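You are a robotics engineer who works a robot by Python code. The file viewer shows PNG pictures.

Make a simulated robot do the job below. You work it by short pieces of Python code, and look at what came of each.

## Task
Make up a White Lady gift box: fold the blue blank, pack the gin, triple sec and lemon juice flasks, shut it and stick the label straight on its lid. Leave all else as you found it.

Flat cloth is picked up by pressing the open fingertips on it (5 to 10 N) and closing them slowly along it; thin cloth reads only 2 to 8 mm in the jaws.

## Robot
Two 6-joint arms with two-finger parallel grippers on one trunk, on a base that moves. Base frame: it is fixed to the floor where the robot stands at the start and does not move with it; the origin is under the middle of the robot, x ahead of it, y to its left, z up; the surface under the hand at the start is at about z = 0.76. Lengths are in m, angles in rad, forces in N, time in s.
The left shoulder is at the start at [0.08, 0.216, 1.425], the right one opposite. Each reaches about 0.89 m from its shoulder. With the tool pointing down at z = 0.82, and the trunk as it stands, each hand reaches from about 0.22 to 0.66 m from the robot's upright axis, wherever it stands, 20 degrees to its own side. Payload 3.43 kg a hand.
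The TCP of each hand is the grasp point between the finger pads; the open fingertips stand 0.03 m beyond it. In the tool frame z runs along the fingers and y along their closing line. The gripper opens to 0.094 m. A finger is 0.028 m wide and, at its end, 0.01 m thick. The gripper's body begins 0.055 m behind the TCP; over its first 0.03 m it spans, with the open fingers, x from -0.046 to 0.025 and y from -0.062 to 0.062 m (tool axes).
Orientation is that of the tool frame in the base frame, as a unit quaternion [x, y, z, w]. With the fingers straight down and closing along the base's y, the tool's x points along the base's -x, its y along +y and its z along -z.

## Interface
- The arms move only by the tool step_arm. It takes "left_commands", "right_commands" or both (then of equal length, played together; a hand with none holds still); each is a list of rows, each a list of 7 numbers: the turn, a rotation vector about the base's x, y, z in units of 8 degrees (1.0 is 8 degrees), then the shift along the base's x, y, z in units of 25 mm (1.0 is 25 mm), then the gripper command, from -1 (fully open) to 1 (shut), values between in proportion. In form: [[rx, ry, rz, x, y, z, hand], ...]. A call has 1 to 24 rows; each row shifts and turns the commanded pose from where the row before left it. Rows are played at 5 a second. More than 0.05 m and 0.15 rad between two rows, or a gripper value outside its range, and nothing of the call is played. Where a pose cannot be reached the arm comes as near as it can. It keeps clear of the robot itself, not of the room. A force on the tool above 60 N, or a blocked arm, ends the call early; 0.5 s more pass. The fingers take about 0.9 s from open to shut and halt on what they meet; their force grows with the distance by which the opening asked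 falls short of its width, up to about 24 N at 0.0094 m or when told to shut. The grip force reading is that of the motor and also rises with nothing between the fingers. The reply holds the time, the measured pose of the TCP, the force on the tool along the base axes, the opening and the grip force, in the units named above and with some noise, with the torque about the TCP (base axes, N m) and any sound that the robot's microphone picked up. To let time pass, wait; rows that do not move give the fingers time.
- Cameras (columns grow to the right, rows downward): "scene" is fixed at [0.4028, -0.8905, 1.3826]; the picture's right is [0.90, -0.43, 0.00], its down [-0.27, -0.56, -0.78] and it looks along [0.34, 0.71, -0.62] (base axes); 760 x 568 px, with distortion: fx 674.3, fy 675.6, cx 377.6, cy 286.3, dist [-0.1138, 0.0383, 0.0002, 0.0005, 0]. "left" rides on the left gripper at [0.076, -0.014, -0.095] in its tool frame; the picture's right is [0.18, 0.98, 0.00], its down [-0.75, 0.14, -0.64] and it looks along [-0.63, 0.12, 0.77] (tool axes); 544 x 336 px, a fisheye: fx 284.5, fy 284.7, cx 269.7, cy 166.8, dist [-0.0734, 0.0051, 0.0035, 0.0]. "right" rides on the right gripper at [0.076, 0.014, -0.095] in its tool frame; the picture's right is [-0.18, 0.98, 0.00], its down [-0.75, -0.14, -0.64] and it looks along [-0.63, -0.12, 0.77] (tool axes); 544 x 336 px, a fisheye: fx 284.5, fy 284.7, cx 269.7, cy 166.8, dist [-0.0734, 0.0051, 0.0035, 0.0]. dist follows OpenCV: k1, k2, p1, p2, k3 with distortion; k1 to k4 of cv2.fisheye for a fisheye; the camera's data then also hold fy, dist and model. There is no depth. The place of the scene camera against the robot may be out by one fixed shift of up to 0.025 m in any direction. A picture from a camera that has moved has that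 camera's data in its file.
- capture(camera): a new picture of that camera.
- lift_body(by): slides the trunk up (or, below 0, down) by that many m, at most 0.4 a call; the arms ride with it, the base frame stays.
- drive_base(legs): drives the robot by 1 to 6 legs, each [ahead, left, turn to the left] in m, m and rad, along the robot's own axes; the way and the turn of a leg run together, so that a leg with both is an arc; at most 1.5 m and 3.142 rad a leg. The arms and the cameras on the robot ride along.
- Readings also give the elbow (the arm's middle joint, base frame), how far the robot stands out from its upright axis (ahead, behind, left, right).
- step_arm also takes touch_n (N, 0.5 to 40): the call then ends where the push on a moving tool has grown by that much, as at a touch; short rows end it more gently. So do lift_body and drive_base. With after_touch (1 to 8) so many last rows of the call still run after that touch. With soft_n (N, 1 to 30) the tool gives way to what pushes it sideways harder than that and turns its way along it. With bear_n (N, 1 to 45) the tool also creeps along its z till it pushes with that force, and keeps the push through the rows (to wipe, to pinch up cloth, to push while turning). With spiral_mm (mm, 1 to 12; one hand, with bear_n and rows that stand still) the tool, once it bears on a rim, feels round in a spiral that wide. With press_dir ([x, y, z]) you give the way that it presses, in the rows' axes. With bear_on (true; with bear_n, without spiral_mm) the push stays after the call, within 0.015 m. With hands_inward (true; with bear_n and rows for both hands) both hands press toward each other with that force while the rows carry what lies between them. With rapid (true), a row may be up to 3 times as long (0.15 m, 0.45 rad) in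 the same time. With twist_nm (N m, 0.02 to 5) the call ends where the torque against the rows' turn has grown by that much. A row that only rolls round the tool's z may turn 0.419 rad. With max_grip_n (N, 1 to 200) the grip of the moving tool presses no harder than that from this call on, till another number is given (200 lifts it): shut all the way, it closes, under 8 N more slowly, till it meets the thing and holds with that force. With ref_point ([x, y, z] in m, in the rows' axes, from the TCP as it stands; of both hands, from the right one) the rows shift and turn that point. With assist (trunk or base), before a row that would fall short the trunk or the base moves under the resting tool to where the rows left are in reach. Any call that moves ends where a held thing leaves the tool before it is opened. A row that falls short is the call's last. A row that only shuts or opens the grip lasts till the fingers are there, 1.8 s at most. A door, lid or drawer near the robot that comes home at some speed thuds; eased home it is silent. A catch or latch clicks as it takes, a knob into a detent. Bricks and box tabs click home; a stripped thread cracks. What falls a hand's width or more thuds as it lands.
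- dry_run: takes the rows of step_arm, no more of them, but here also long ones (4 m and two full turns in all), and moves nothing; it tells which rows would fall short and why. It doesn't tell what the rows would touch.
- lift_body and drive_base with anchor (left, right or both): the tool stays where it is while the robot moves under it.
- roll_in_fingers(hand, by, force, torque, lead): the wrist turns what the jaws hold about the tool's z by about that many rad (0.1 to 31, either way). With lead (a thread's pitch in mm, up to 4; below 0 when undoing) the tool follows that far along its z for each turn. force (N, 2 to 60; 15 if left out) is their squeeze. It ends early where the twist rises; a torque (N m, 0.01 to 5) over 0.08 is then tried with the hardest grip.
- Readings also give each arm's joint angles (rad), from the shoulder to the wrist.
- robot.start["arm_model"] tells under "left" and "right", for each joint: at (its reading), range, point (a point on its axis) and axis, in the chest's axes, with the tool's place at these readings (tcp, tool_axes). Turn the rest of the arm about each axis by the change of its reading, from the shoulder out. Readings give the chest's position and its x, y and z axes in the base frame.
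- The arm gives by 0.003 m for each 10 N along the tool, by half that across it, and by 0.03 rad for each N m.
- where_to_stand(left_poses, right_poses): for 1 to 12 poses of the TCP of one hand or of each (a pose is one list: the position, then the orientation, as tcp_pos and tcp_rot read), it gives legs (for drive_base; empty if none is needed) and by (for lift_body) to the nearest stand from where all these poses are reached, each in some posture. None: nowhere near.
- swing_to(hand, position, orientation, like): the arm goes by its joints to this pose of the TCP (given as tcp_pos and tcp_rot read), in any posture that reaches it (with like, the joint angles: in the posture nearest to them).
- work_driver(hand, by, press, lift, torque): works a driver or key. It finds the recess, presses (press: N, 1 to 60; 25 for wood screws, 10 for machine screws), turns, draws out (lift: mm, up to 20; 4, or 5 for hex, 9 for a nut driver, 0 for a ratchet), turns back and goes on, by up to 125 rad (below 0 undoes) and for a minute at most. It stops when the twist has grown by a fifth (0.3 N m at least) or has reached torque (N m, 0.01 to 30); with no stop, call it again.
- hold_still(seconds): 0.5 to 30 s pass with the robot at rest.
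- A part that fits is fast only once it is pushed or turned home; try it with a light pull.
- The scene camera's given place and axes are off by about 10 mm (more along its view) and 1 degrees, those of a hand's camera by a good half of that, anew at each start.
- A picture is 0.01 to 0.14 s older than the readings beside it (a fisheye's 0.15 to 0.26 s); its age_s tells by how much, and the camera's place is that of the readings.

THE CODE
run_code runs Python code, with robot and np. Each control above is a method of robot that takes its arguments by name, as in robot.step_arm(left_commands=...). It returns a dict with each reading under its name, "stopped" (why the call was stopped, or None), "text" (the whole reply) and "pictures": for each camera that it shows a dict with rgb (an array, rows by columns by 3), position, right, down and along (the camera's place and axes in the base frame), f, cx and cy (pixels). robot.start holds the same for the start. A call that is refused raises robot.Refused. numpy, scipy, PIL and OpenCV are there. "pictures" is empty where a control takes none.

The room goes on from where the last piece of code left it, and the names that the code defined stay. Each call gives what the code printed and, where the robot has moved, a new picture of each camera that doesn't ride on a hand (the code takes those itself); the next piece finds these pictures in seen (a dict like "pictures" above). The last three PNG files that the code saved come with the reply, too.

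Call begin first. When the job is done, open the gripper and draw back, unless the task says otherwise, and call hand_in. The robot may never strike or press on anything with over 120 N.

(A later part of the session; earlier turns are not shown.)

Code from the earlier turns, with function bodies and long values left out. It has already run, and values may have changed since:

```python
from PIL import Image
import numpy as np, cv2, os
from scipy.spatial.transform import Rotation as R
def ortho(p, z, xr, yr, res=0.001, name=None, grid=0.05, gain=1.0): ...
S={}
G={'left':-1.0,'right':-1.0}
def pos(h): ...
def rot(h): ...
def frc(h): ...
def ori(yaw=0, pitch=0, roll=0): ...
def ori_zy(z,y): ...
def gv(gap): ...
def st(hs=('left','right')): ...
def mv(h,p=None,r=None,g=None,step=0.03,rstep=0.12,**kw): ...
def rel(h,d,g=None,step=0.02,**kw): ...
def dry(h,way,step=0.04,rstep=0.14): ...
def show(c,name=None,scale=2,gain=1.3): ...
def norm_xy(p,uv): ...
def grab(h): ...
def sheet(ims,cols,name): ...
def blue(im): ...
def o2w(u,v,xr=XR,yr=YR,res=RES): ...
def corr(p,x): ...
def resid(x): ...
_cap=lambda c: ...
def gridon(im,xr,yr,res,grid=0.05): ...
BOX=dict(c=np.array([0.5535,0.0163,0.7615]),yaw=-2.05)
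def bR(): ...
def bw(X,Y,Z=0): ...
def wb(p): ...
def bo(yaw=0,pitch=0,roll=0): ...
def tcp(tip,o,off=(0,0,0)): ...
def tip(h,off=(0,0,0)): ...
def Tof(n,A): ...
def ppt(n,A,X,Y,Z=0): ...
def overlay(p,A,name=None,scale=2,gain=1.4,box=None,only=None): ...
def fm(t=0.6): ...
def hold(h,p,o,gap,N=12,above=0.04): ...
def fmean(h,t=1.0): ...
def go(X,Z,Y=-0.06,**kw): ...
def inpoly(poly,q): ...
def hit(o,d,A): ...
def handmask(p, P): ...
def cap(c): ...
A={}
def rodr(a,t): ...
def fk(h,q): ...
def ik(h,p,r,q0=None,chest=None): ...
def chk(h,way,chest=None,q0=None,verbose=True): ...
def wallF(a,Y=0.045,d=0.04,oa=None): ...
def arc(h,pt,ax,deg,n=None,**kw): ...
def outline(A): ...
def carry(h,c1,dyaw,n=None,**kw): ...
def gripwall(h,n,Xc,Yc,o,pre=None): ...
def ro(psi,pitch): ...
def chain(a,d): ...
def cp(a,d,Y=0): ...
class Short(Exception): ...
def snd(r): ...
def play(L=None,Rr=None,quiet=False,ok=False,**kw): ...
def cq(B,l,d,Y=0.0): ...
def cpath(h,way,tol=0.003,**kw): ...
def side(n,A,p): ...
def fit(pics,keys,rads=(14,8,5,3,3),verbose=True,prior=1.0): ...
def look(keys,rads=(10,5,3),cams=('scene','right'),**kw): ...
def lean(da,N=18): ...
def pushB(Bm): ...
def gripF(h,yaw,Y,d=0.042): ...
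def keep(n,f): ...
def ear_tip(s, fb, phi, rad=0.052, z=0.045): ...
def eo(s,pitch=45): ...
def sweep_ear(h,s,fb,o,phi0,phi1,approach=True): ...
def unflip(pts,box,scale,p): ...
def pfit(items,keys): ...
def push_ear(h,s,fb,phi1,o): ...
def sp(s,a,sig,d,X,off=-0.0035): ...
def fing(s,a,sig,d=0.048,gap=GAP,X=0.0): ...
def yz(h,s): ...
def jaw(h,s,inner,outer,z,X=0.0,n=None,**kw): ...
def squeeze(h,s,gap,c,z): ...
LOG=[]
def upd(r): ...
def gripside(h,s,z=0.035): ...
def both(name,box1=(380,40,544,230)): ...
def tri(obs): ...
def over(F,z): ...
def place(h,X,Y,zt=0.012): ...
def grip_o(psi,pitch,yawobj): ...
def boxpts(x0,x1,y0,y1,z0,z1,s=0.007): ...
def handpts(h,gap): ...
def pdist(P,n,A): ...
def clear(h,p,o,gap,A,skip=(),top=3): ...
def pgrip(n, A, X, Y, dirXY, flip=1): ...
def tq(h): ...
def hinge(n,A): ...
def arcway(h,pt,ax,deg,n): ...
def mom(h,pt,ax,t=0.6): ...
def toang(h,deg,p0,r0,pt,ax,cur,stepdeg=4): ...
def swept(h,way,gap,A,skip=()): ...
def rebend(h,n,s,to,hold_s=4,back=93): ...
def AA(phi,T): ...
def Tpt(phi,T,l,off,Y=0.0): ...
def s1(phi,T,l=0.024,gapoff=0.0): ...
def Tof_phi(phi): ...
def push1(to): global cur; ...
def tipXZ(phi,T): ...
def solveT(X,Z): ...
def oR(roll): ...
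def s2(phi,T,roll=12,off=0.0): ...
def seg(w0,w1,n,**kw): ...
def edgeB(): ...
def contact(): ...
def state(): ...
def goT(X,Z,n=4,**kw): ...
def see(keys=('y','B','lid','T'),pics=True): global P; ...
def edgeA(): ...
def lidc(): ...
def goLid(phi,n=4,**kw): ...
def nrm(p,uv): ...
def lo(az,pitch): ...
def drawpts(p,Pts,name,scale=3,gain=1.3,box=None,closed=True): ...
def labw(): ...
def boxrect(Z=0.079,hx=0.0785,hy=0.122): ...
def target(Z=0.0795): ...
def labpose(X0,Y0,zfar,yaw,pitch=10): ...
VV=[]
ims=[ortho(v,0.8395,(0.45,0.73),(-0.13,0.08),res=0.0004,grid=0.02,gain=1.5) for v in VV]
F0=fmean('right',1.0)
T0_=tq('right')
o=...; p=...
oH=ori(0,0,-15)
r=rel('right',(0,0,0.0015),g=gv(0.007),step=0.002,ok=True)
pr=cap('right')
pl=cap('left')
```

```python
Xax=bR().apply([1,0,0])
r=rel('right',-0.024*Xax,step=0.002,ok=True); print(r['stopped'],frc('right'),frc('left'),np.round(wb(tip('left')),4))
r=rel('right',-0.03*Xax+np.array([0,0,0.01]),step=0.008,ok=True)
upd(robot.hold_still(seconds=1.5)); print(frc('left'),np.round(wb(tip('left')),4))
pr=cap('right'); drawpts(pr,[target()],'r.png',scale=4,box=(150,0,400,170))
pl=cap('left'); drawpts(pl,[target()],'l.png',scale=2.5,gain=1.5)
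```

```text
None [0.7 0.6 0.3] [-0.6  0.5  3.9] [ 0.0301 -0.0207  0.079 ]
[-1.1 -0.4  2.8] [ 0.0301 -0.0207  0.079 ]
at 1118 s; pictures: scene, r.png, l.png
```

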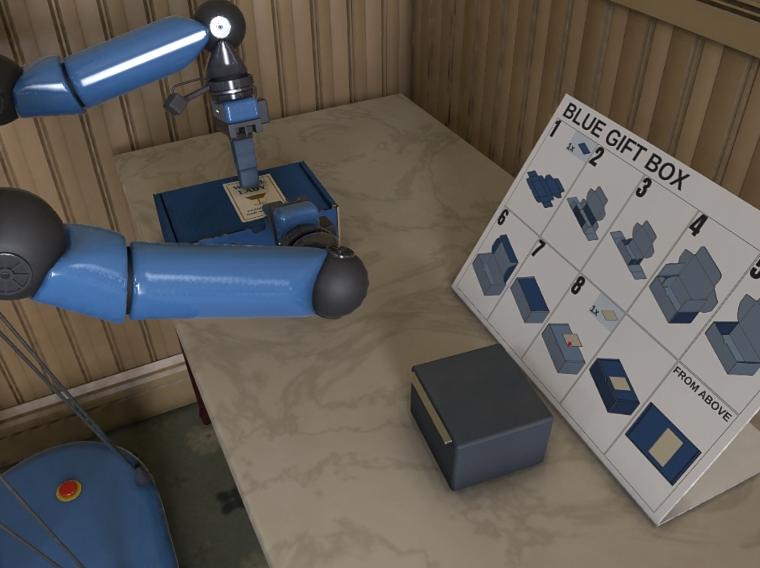

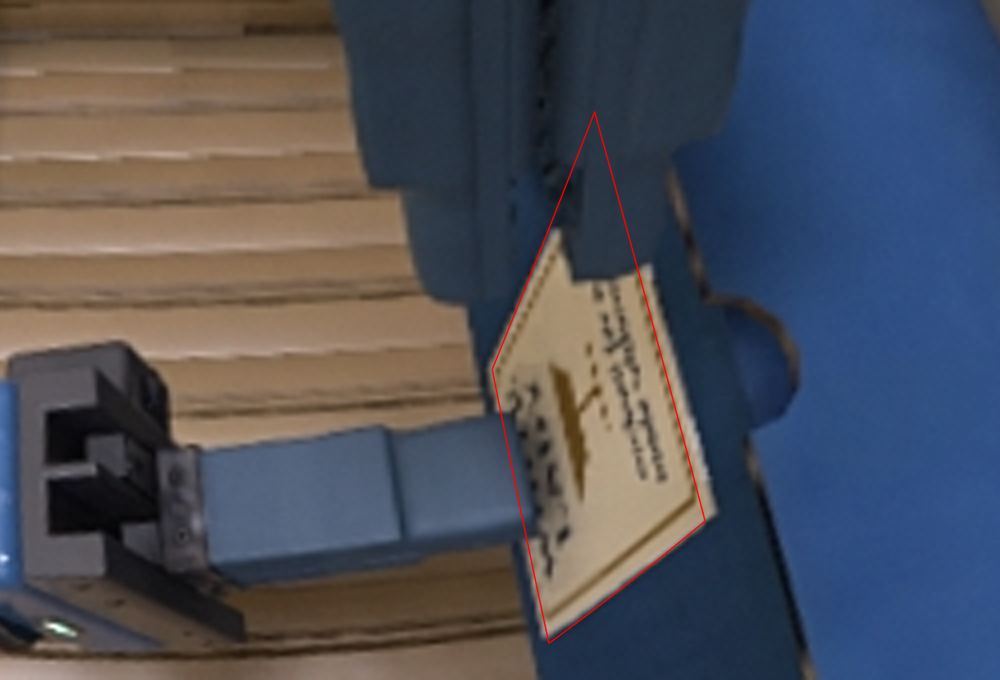

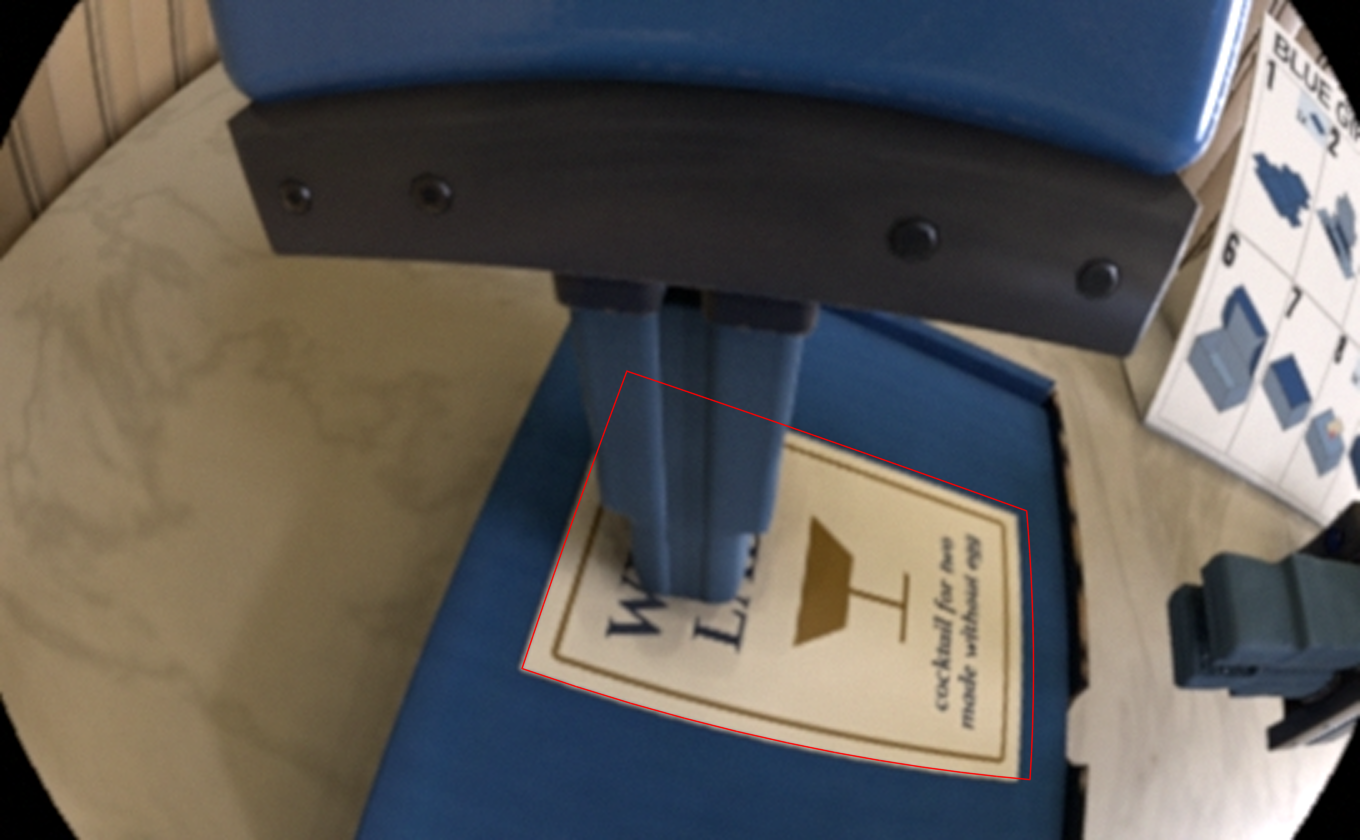

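```python
r=upd(robot.step_arm(left_commands=[[0,0,0,0,0,0,G['left']]]*8,bear_n=8,press_dir=[0,0,-1])); print(r['stopped'],np.round(wb(tip('left')),4),frc('left'))
rel('left',(0,0,0.014),step=0.004)
way=[((0.585,-0.20,0.91),lo(80,15)),((0.54,-0.30,0.94),ori_zy([0.5,0.4,-0.75],[-0.3,0.8,0.4]),-1),((0.50,-0.36,0.94),ori(0,25))]
swept('right',way,0.094,A)
cpath('right',way,step=0.02,rstep=0.1)
oV=R.from_euler('z',BOX['yaw']-90,degrees=True)*ori(0,0,0)
def dab(X,Y,N=8):
    cpath('left',[(tcp(bw(X,Y,0.090),oV),oV)],step=0.012)
    r=mv('left',tcp(bw(X,Y,0.0795),oV),oV,step=0.003,touch_n=4,ok=True)
    r=upd(robot.step_arm(left_commands=[[0,0,0,0,0,0,G['left']]]*9,bear_n=N,press_dir=[0,0,-1])); print((X,Y),r['stopped'],np.round(wb(tip('left')),4),frc('left'))
    rel('left',(0,0,0.013),step=0.005)
dab(0.0,-0.020)
pl=cap('left'); drawpts(pl,[target()],'l.png',scale=2.5,gain=1.5)
```

```text
None [ 0.03   -0.0207  0.0787] [-1.5 -0.4  7.1]
    f-/F 0.042 wrist/disp 0.044 f-/T 0.048
    body/disp 0.057 wrist/disp 0.057 f-/F 0.061
    body/disp 0.061 wrist/disp 0.070 f-/F 0.081
    body/disp 0.089 f-/disp 0.095 f-/table 0.095
    f-/disp 0.091 body/disp 0.102 f-/table 0.110
    f-/disp 0.076 body/disp 0.130 f-/table 0.132
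    f-/disp 0.073 f-/table 0.136 body/disp 0.147
    f-/disp 0.080 f-/table 0.142 f+/disp 0.142
    f-/disp 0.095 f+/disp 0.125 f+/table 0.148
(0.0, -0.02) None [ 0.0009 -0.0196  0.0771] [-1.4  0.9  8.4]
at 1130 s; pictures: scene, l.png
```

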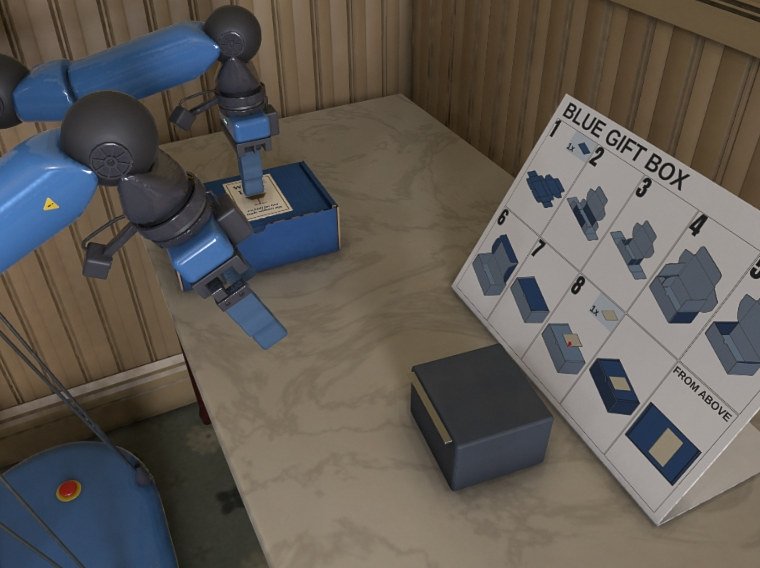

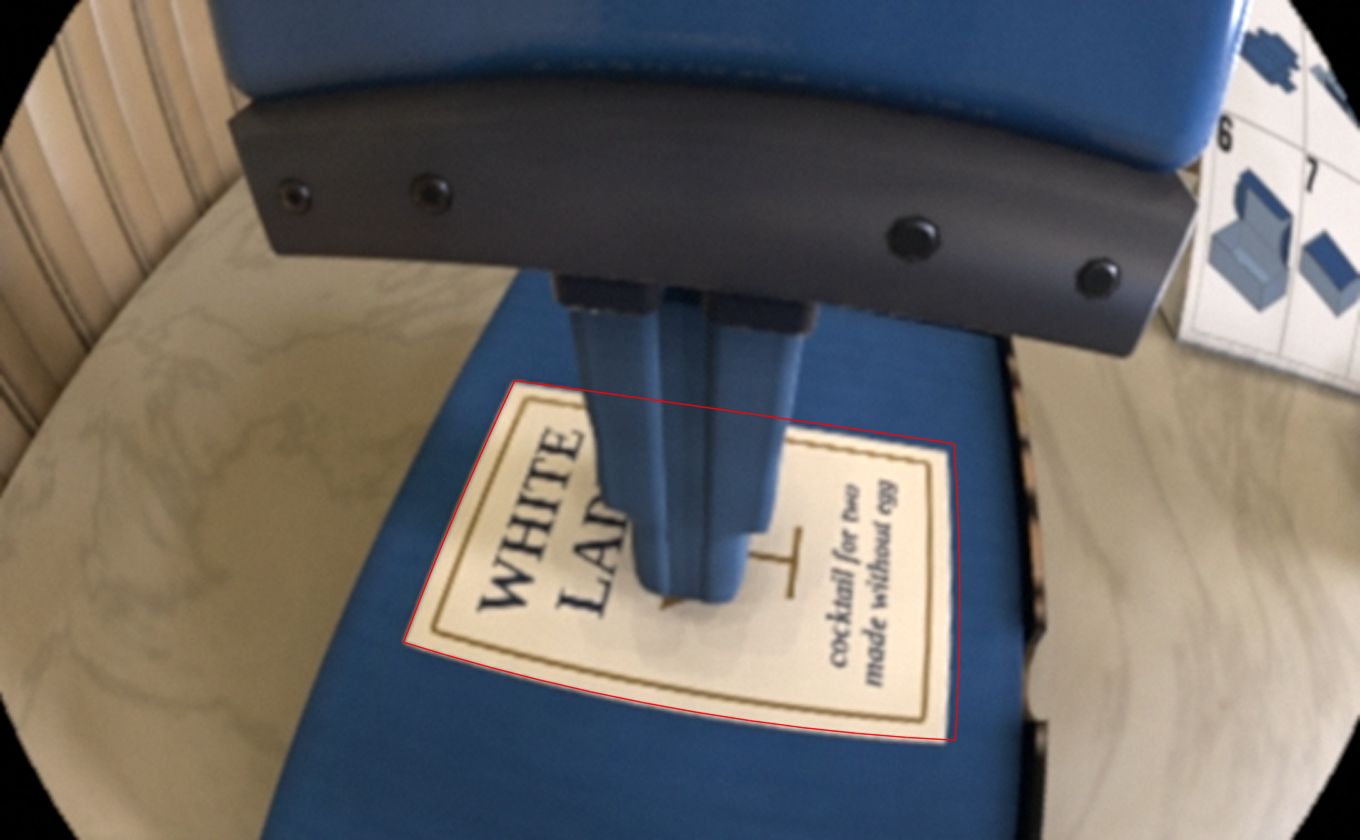

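```python
for X,Y in [(0.042,-0.001),(0.042,-0.039),(0.014,-0.039),(0.014,-0.001),(-0.014,-0.001),(-0.014,-0.039),(-0.042,-0.039),(-0.042,-0.001)]:
    dab(X,Y,8)
cpath('left',[((0.59,-0.022,0.93),ori(0,6),-1)],step=0.015)
upd(robot.hold_still(seconds=0.7))
pl=cap('left'); drawpts(pl,[],'l.png',scale=2.5,gain=1.3)
cpath('left',[((0.535,-0.022,0.93),ori(0,10),-1)],step=0.015)
upd(robot.hold_still(seconds=0.7))
pl2=cap('left')
ims=[ortho(v,0.8375,(0.45,0.73),(-0.13,0.08),res=0.0004,grid=0.02,gain=1.3) for v in (pl,pl2)]
Image.fromarray(np.concatenate(ims,1)).save('o.png')
```

```text
(0.042, -0.001) None [ 0.0402 -0.0021  0.0778] [ 0.3 -0.1  6.7]
(0.042, -0.039) None [ 0.0404 -0.0394  0.0772] [1.1 0.  8.3]
(0.014, -0.039) None [ 0.0142 -0.0396  0.0754] [-1.9  0.6  7.2]
(0.014, -0.001) None [ 0.0135 -0.0023  0.0767] [-1.8 -0.2  8.6]
(-0.014, -0.001) None [-0.0163  0.0004  0.0759] [-0.8  0.1  7.1]
(-0.014, -0.039) None [-0.0149 -0.0394  0.075 ] [-0.1  0.4  6.3]
(-0.042, -0.039) None [-0.0417 -0.0391  0.0765] [-1.2  0.6  6.8]
(-0.042, -0.001) None [-0.0412 -0.0005  0.0763] [0.2 0.9 9. ]
at 1177 s; pictures: scene, l.png, o.png
```

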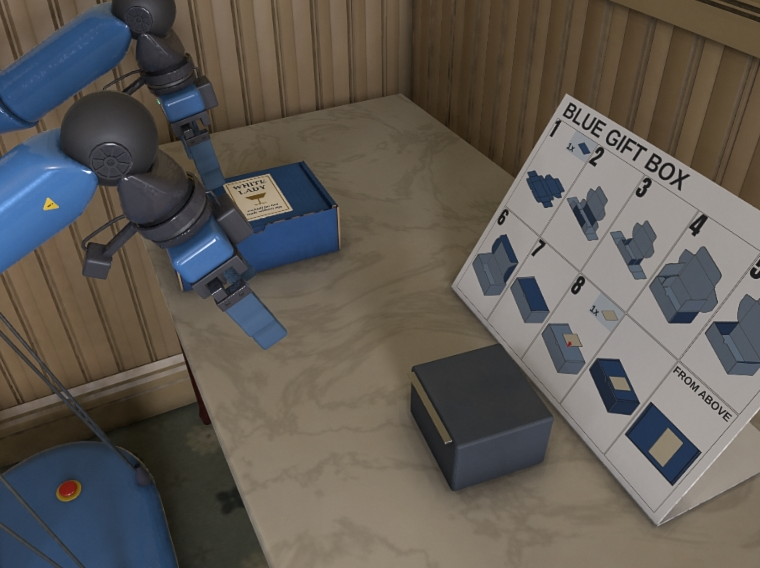

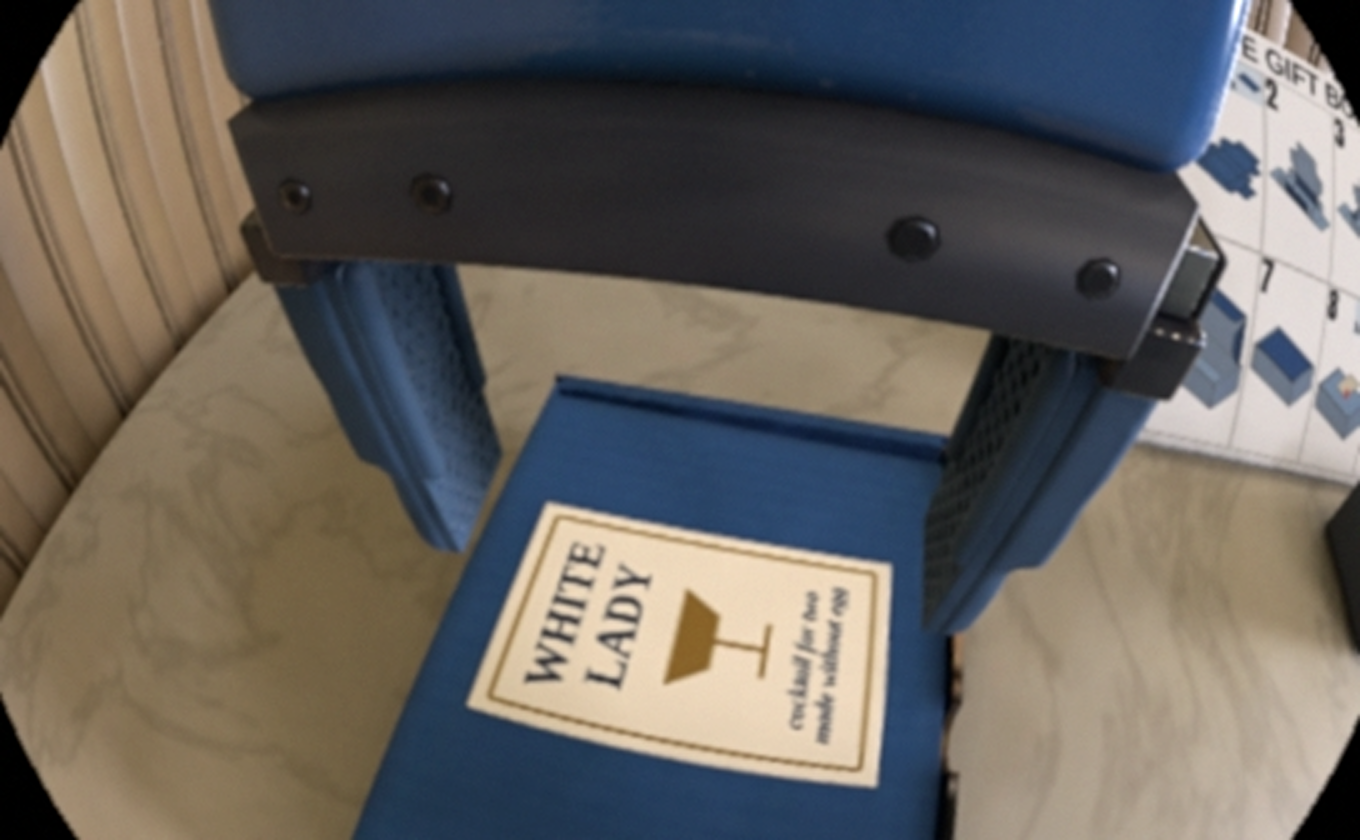

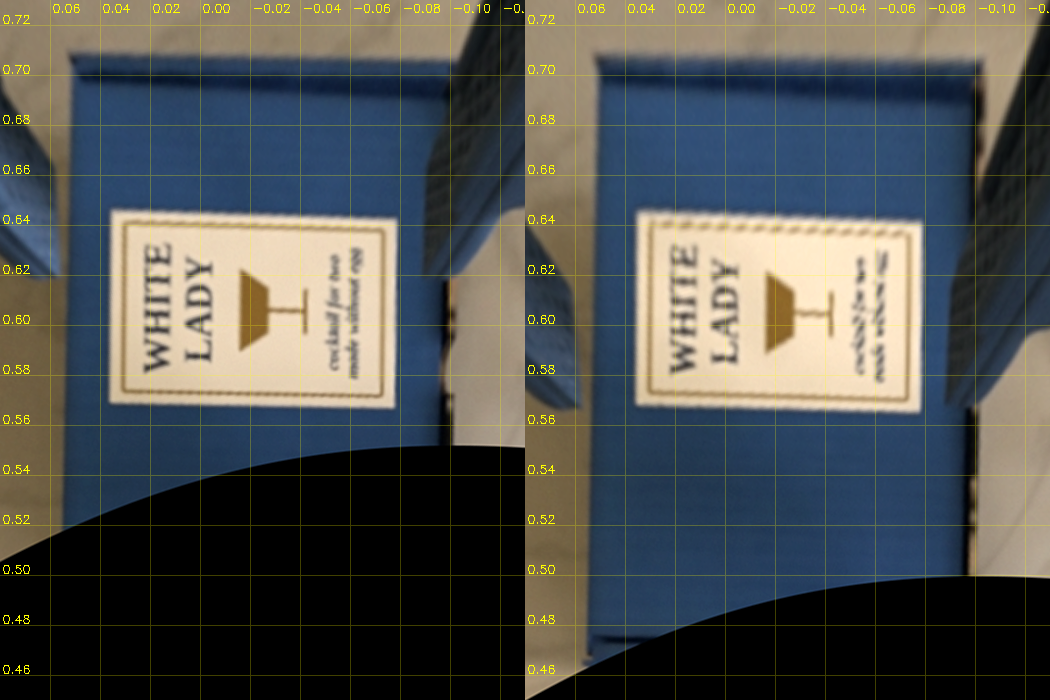

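```python
ps0=cap('scene')
cpath('left',[(tcp(bw(0,-0.016,0.105),oV),oV,1.0),(tcp(bw(0,-0.016,0.088),oV),oV)],step=0.012)
r=mv('left',tcp(bw(0,-0.016,0.078),oV),oV,step=0.003,touch_n=3,ok=True)
r=upd(robot.step_arm(left_commands=[[0,0,0,0,0,0,G['left']]]*7,bear_n=3,press_dir=[0,0,-1])); print(np.round(wb(tip('left')),4),frc('left'))
r=upd(robot.step_arm(left_commands=[[0,0,0,0.04,0,0,G['left']]]*7,bear_n=3,press_dir=[0,0,-1])); print(np.round(wb(tip('left')),4),frc('left'))
rel('left',(0,0,0.013),step=0.005)
cpath('left',[((0.535,-0.022,0.93),ori(0,10),-1)],step=0.015)
upd(robot.hold_still(seconds=0.8))
pl3=cap('left'); ps1=cap('scene')
ims=[ortho(v,0.8375,(0.45,0.73),(-0.13,0.08),res=0.0004,grid=0.02,gain=1.3) for v in (pl2,pl3)]
Image.fromarray(np.concatenate(ims,1)).save('o.png')
ims=[cv2.resize(np.ascontiguousarray(p['rgb'][150:280,215:355]).astype(np.uint8),None,fx=5,fy=5,interpolation=cv2.INTER_CUBIC) for p in (ps0,ps1)]
Image.fromarray(np.concatenate(ims,1)).save('s.png')
```

```text
[ 0.0011 -0.0165  0.0759] [-0.3 -0.4  2.4]
[ 0.0001 -0.0231  0.0768] [-2.  -0.7  3.1]
at 1187 s; pictures: scene, o.png, s.png
```

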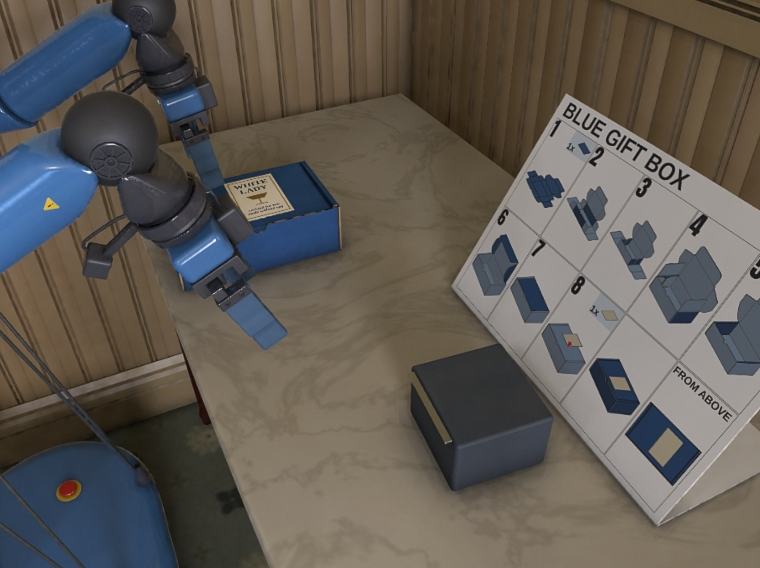

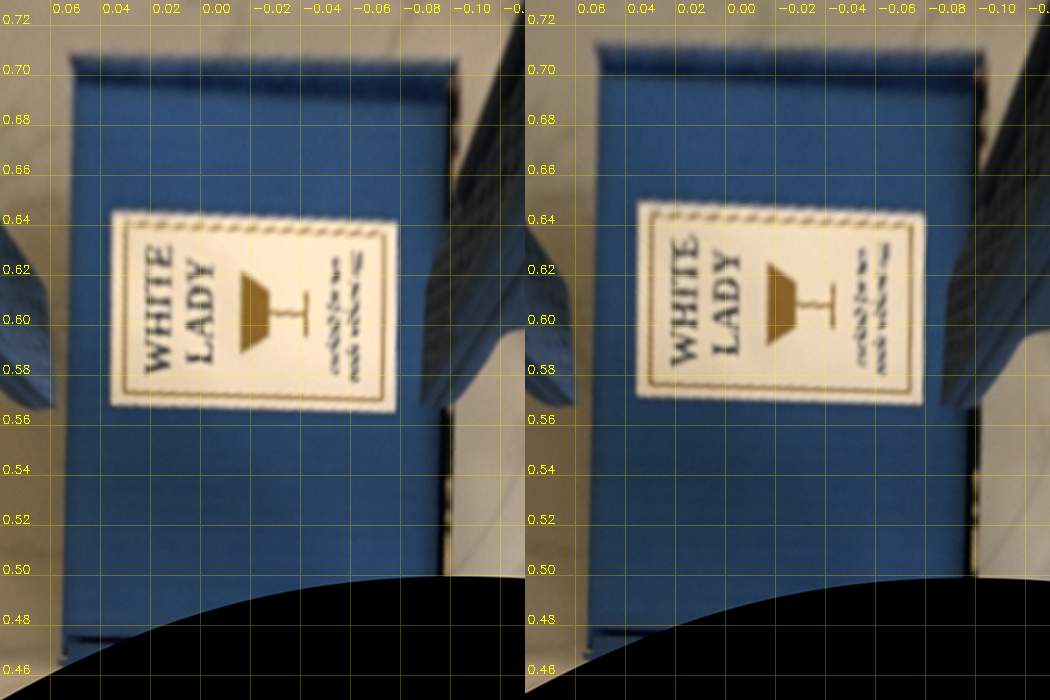

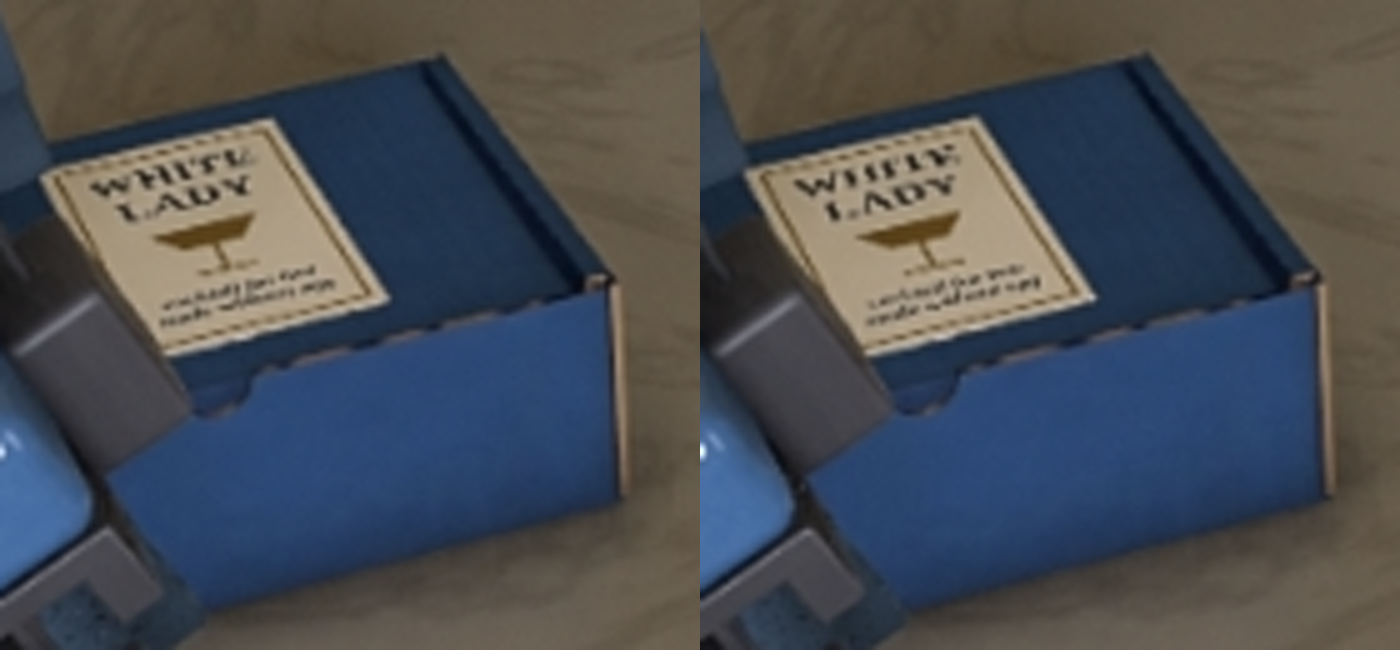

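```python
cpath('left',[((0.54,0.08,0.97),ori(0,20),-1),((0.54,0.13,1.02),ori(0,30))],step=0.025)
cpath('right',[((0.53,-0.34,1.02),ori(0,32),-1)],step=0.025)
r=upd(robot.drive_base(legs=[[-0.22,0.0,0.0]])); print(r['stopped'],r['robot x, y, heading'])
upd(robot.hold_still(seconds=20))
st()
pe=cap('scene'); p0_=robot.start['pictures']['scene']
Image.fromarray(np.concatenate([p0_['rgb'],pe['rgb']],1).astype(np.uint8)).save('cmp.png')
overlay(pe,None,'s.png',scale=4,box=(130,130,400,330))
show('right','r.png')
```

```text
stopped in leg 1: the robot was blocked (the scanner: something stands in the base's way); the commanded pose is now the measured one [-0.0885, -0.106, -0.003]
left p [0.3661 0.13   1.0213] z [ 0.51  0.   -0.86] y [0. 1. 0.] F [-0.4, 0.9, -0.1] gap 0.0938 gf 0.1 q [ 0.07 -0.06  0.    2.39  0.04 -1.8  -0.05]
right p [ 0.3564 -0.3397  1.0205] z [ 0.53  0.   -0.85] y [0. 1. 0.] F [0.7, -0.3, 0.1] gap 0.0939 gf 0.0 q [ 0.07 -0.11  0.    2.42  0.04 -1.74 -0.05]
at 1216 s; pictures: scene, cmp.png, s.png, r.png
```

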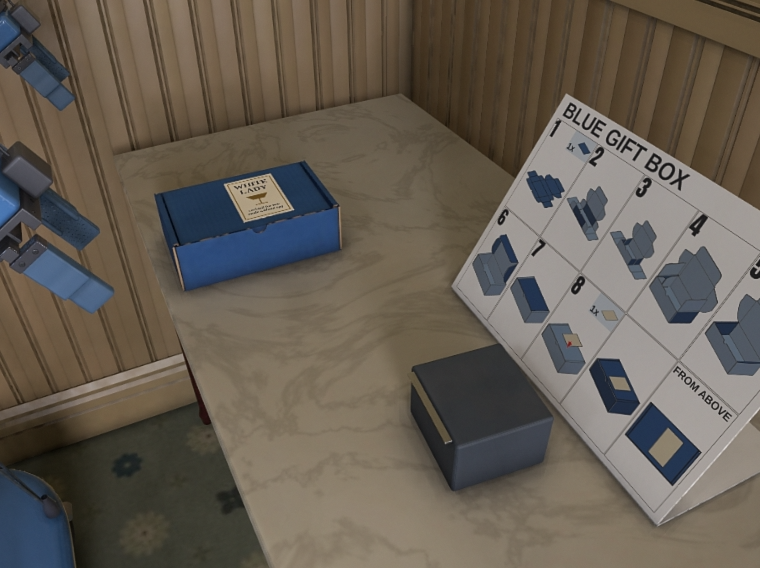

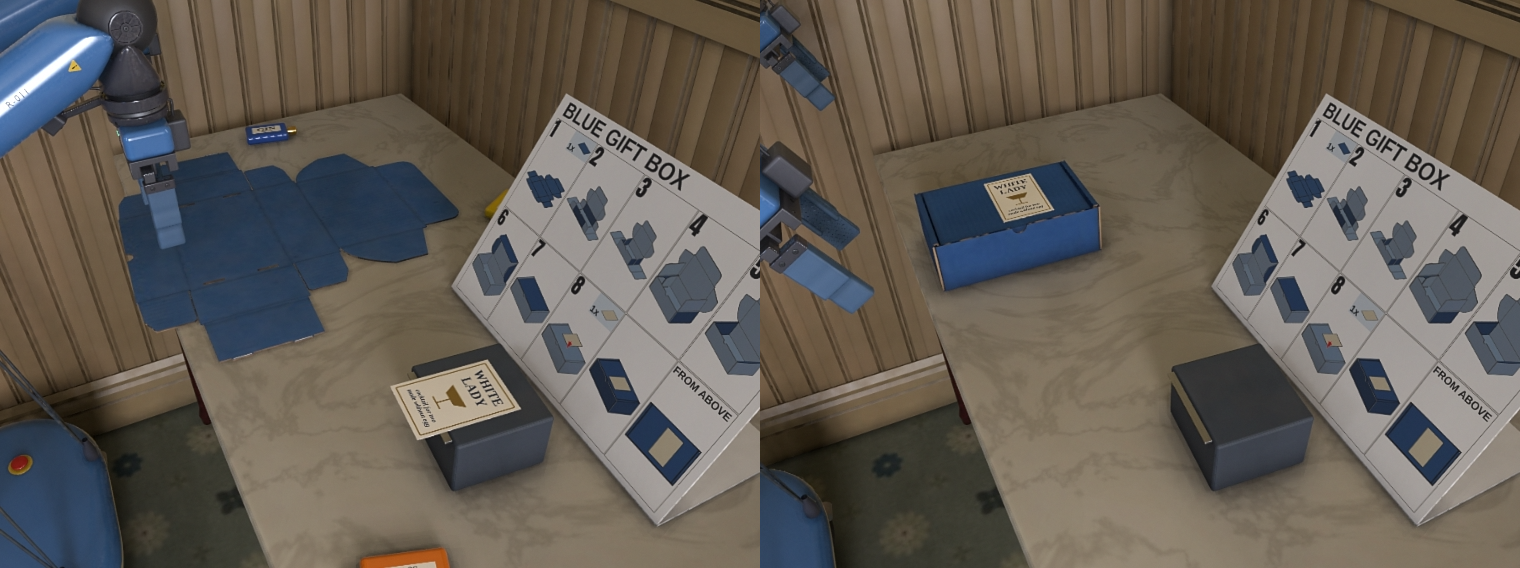

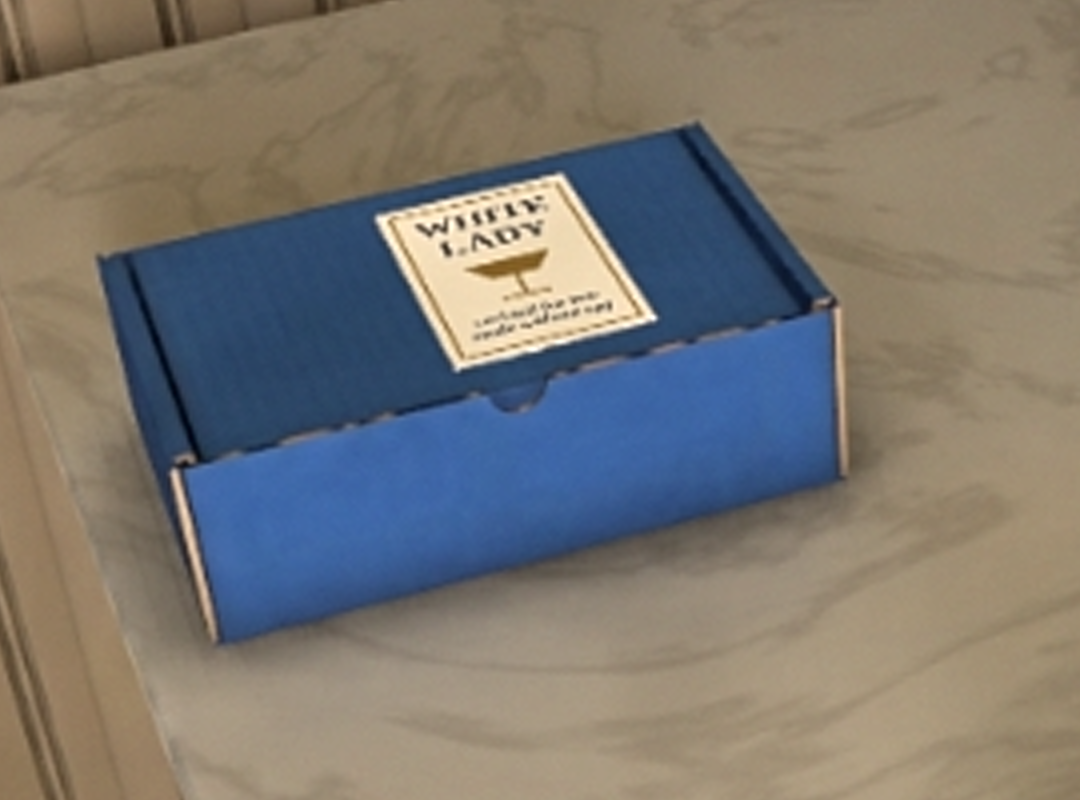

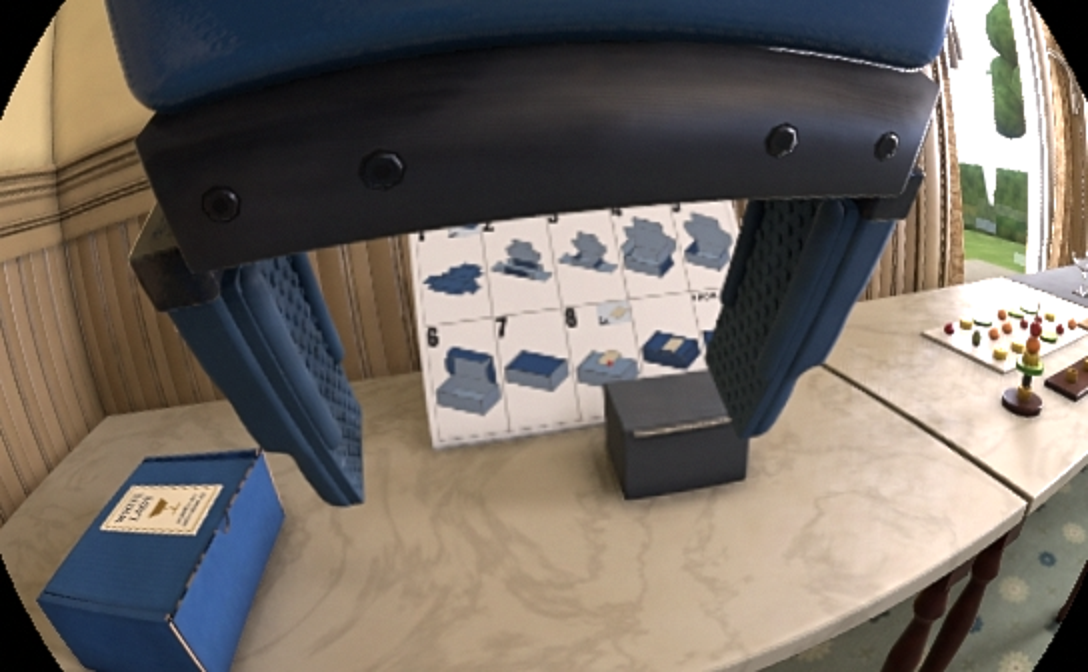

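```python
r=upd(robot.drive_base(legs=[[0.05,0.0,0.0]])); print(r['stopped'],r['robot x, y, heading'])
upd(robot.hold_still(seconds=3)); st(); print(LOG)
```

```text
None [-0.0376, -0.1026, 0.002]
left p [0.4164 0.1294 1.021 ] z [ 0.51  0.   -0.86] y [0. 1. 0.] F [0.7, 0.4, 0.2] gap 0.0938 gf 0.0 q [ 0.07 -0.06  0.    2.39  0.04 -1.8  -0.05]
right p [ 0.4061 -0.3386  1.0193] z [ 0.53  0.   -0.85] y [0. 1. 0.] F [0.5, -0.6, -0.8] gap 0.0939 gf 0.0 q [ 0.07 -0.11  0.    2.42  0.04 -1.74 -0.05]
[(463.7, 'heard: click, click'), (540.7, 'heard: click, click'), (569.7, 'heard: click, click')]
at 1221 s; pictures: scene
```

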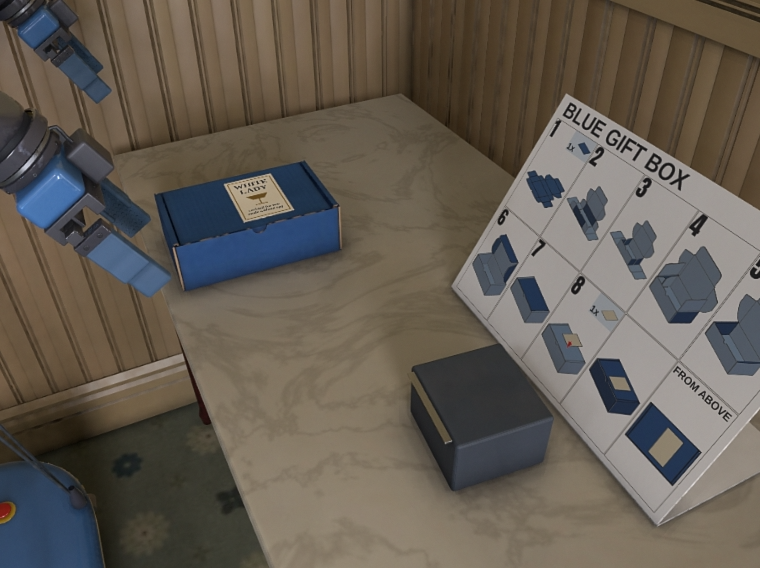

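Request:
hand_in()

```text
Handed in.
```

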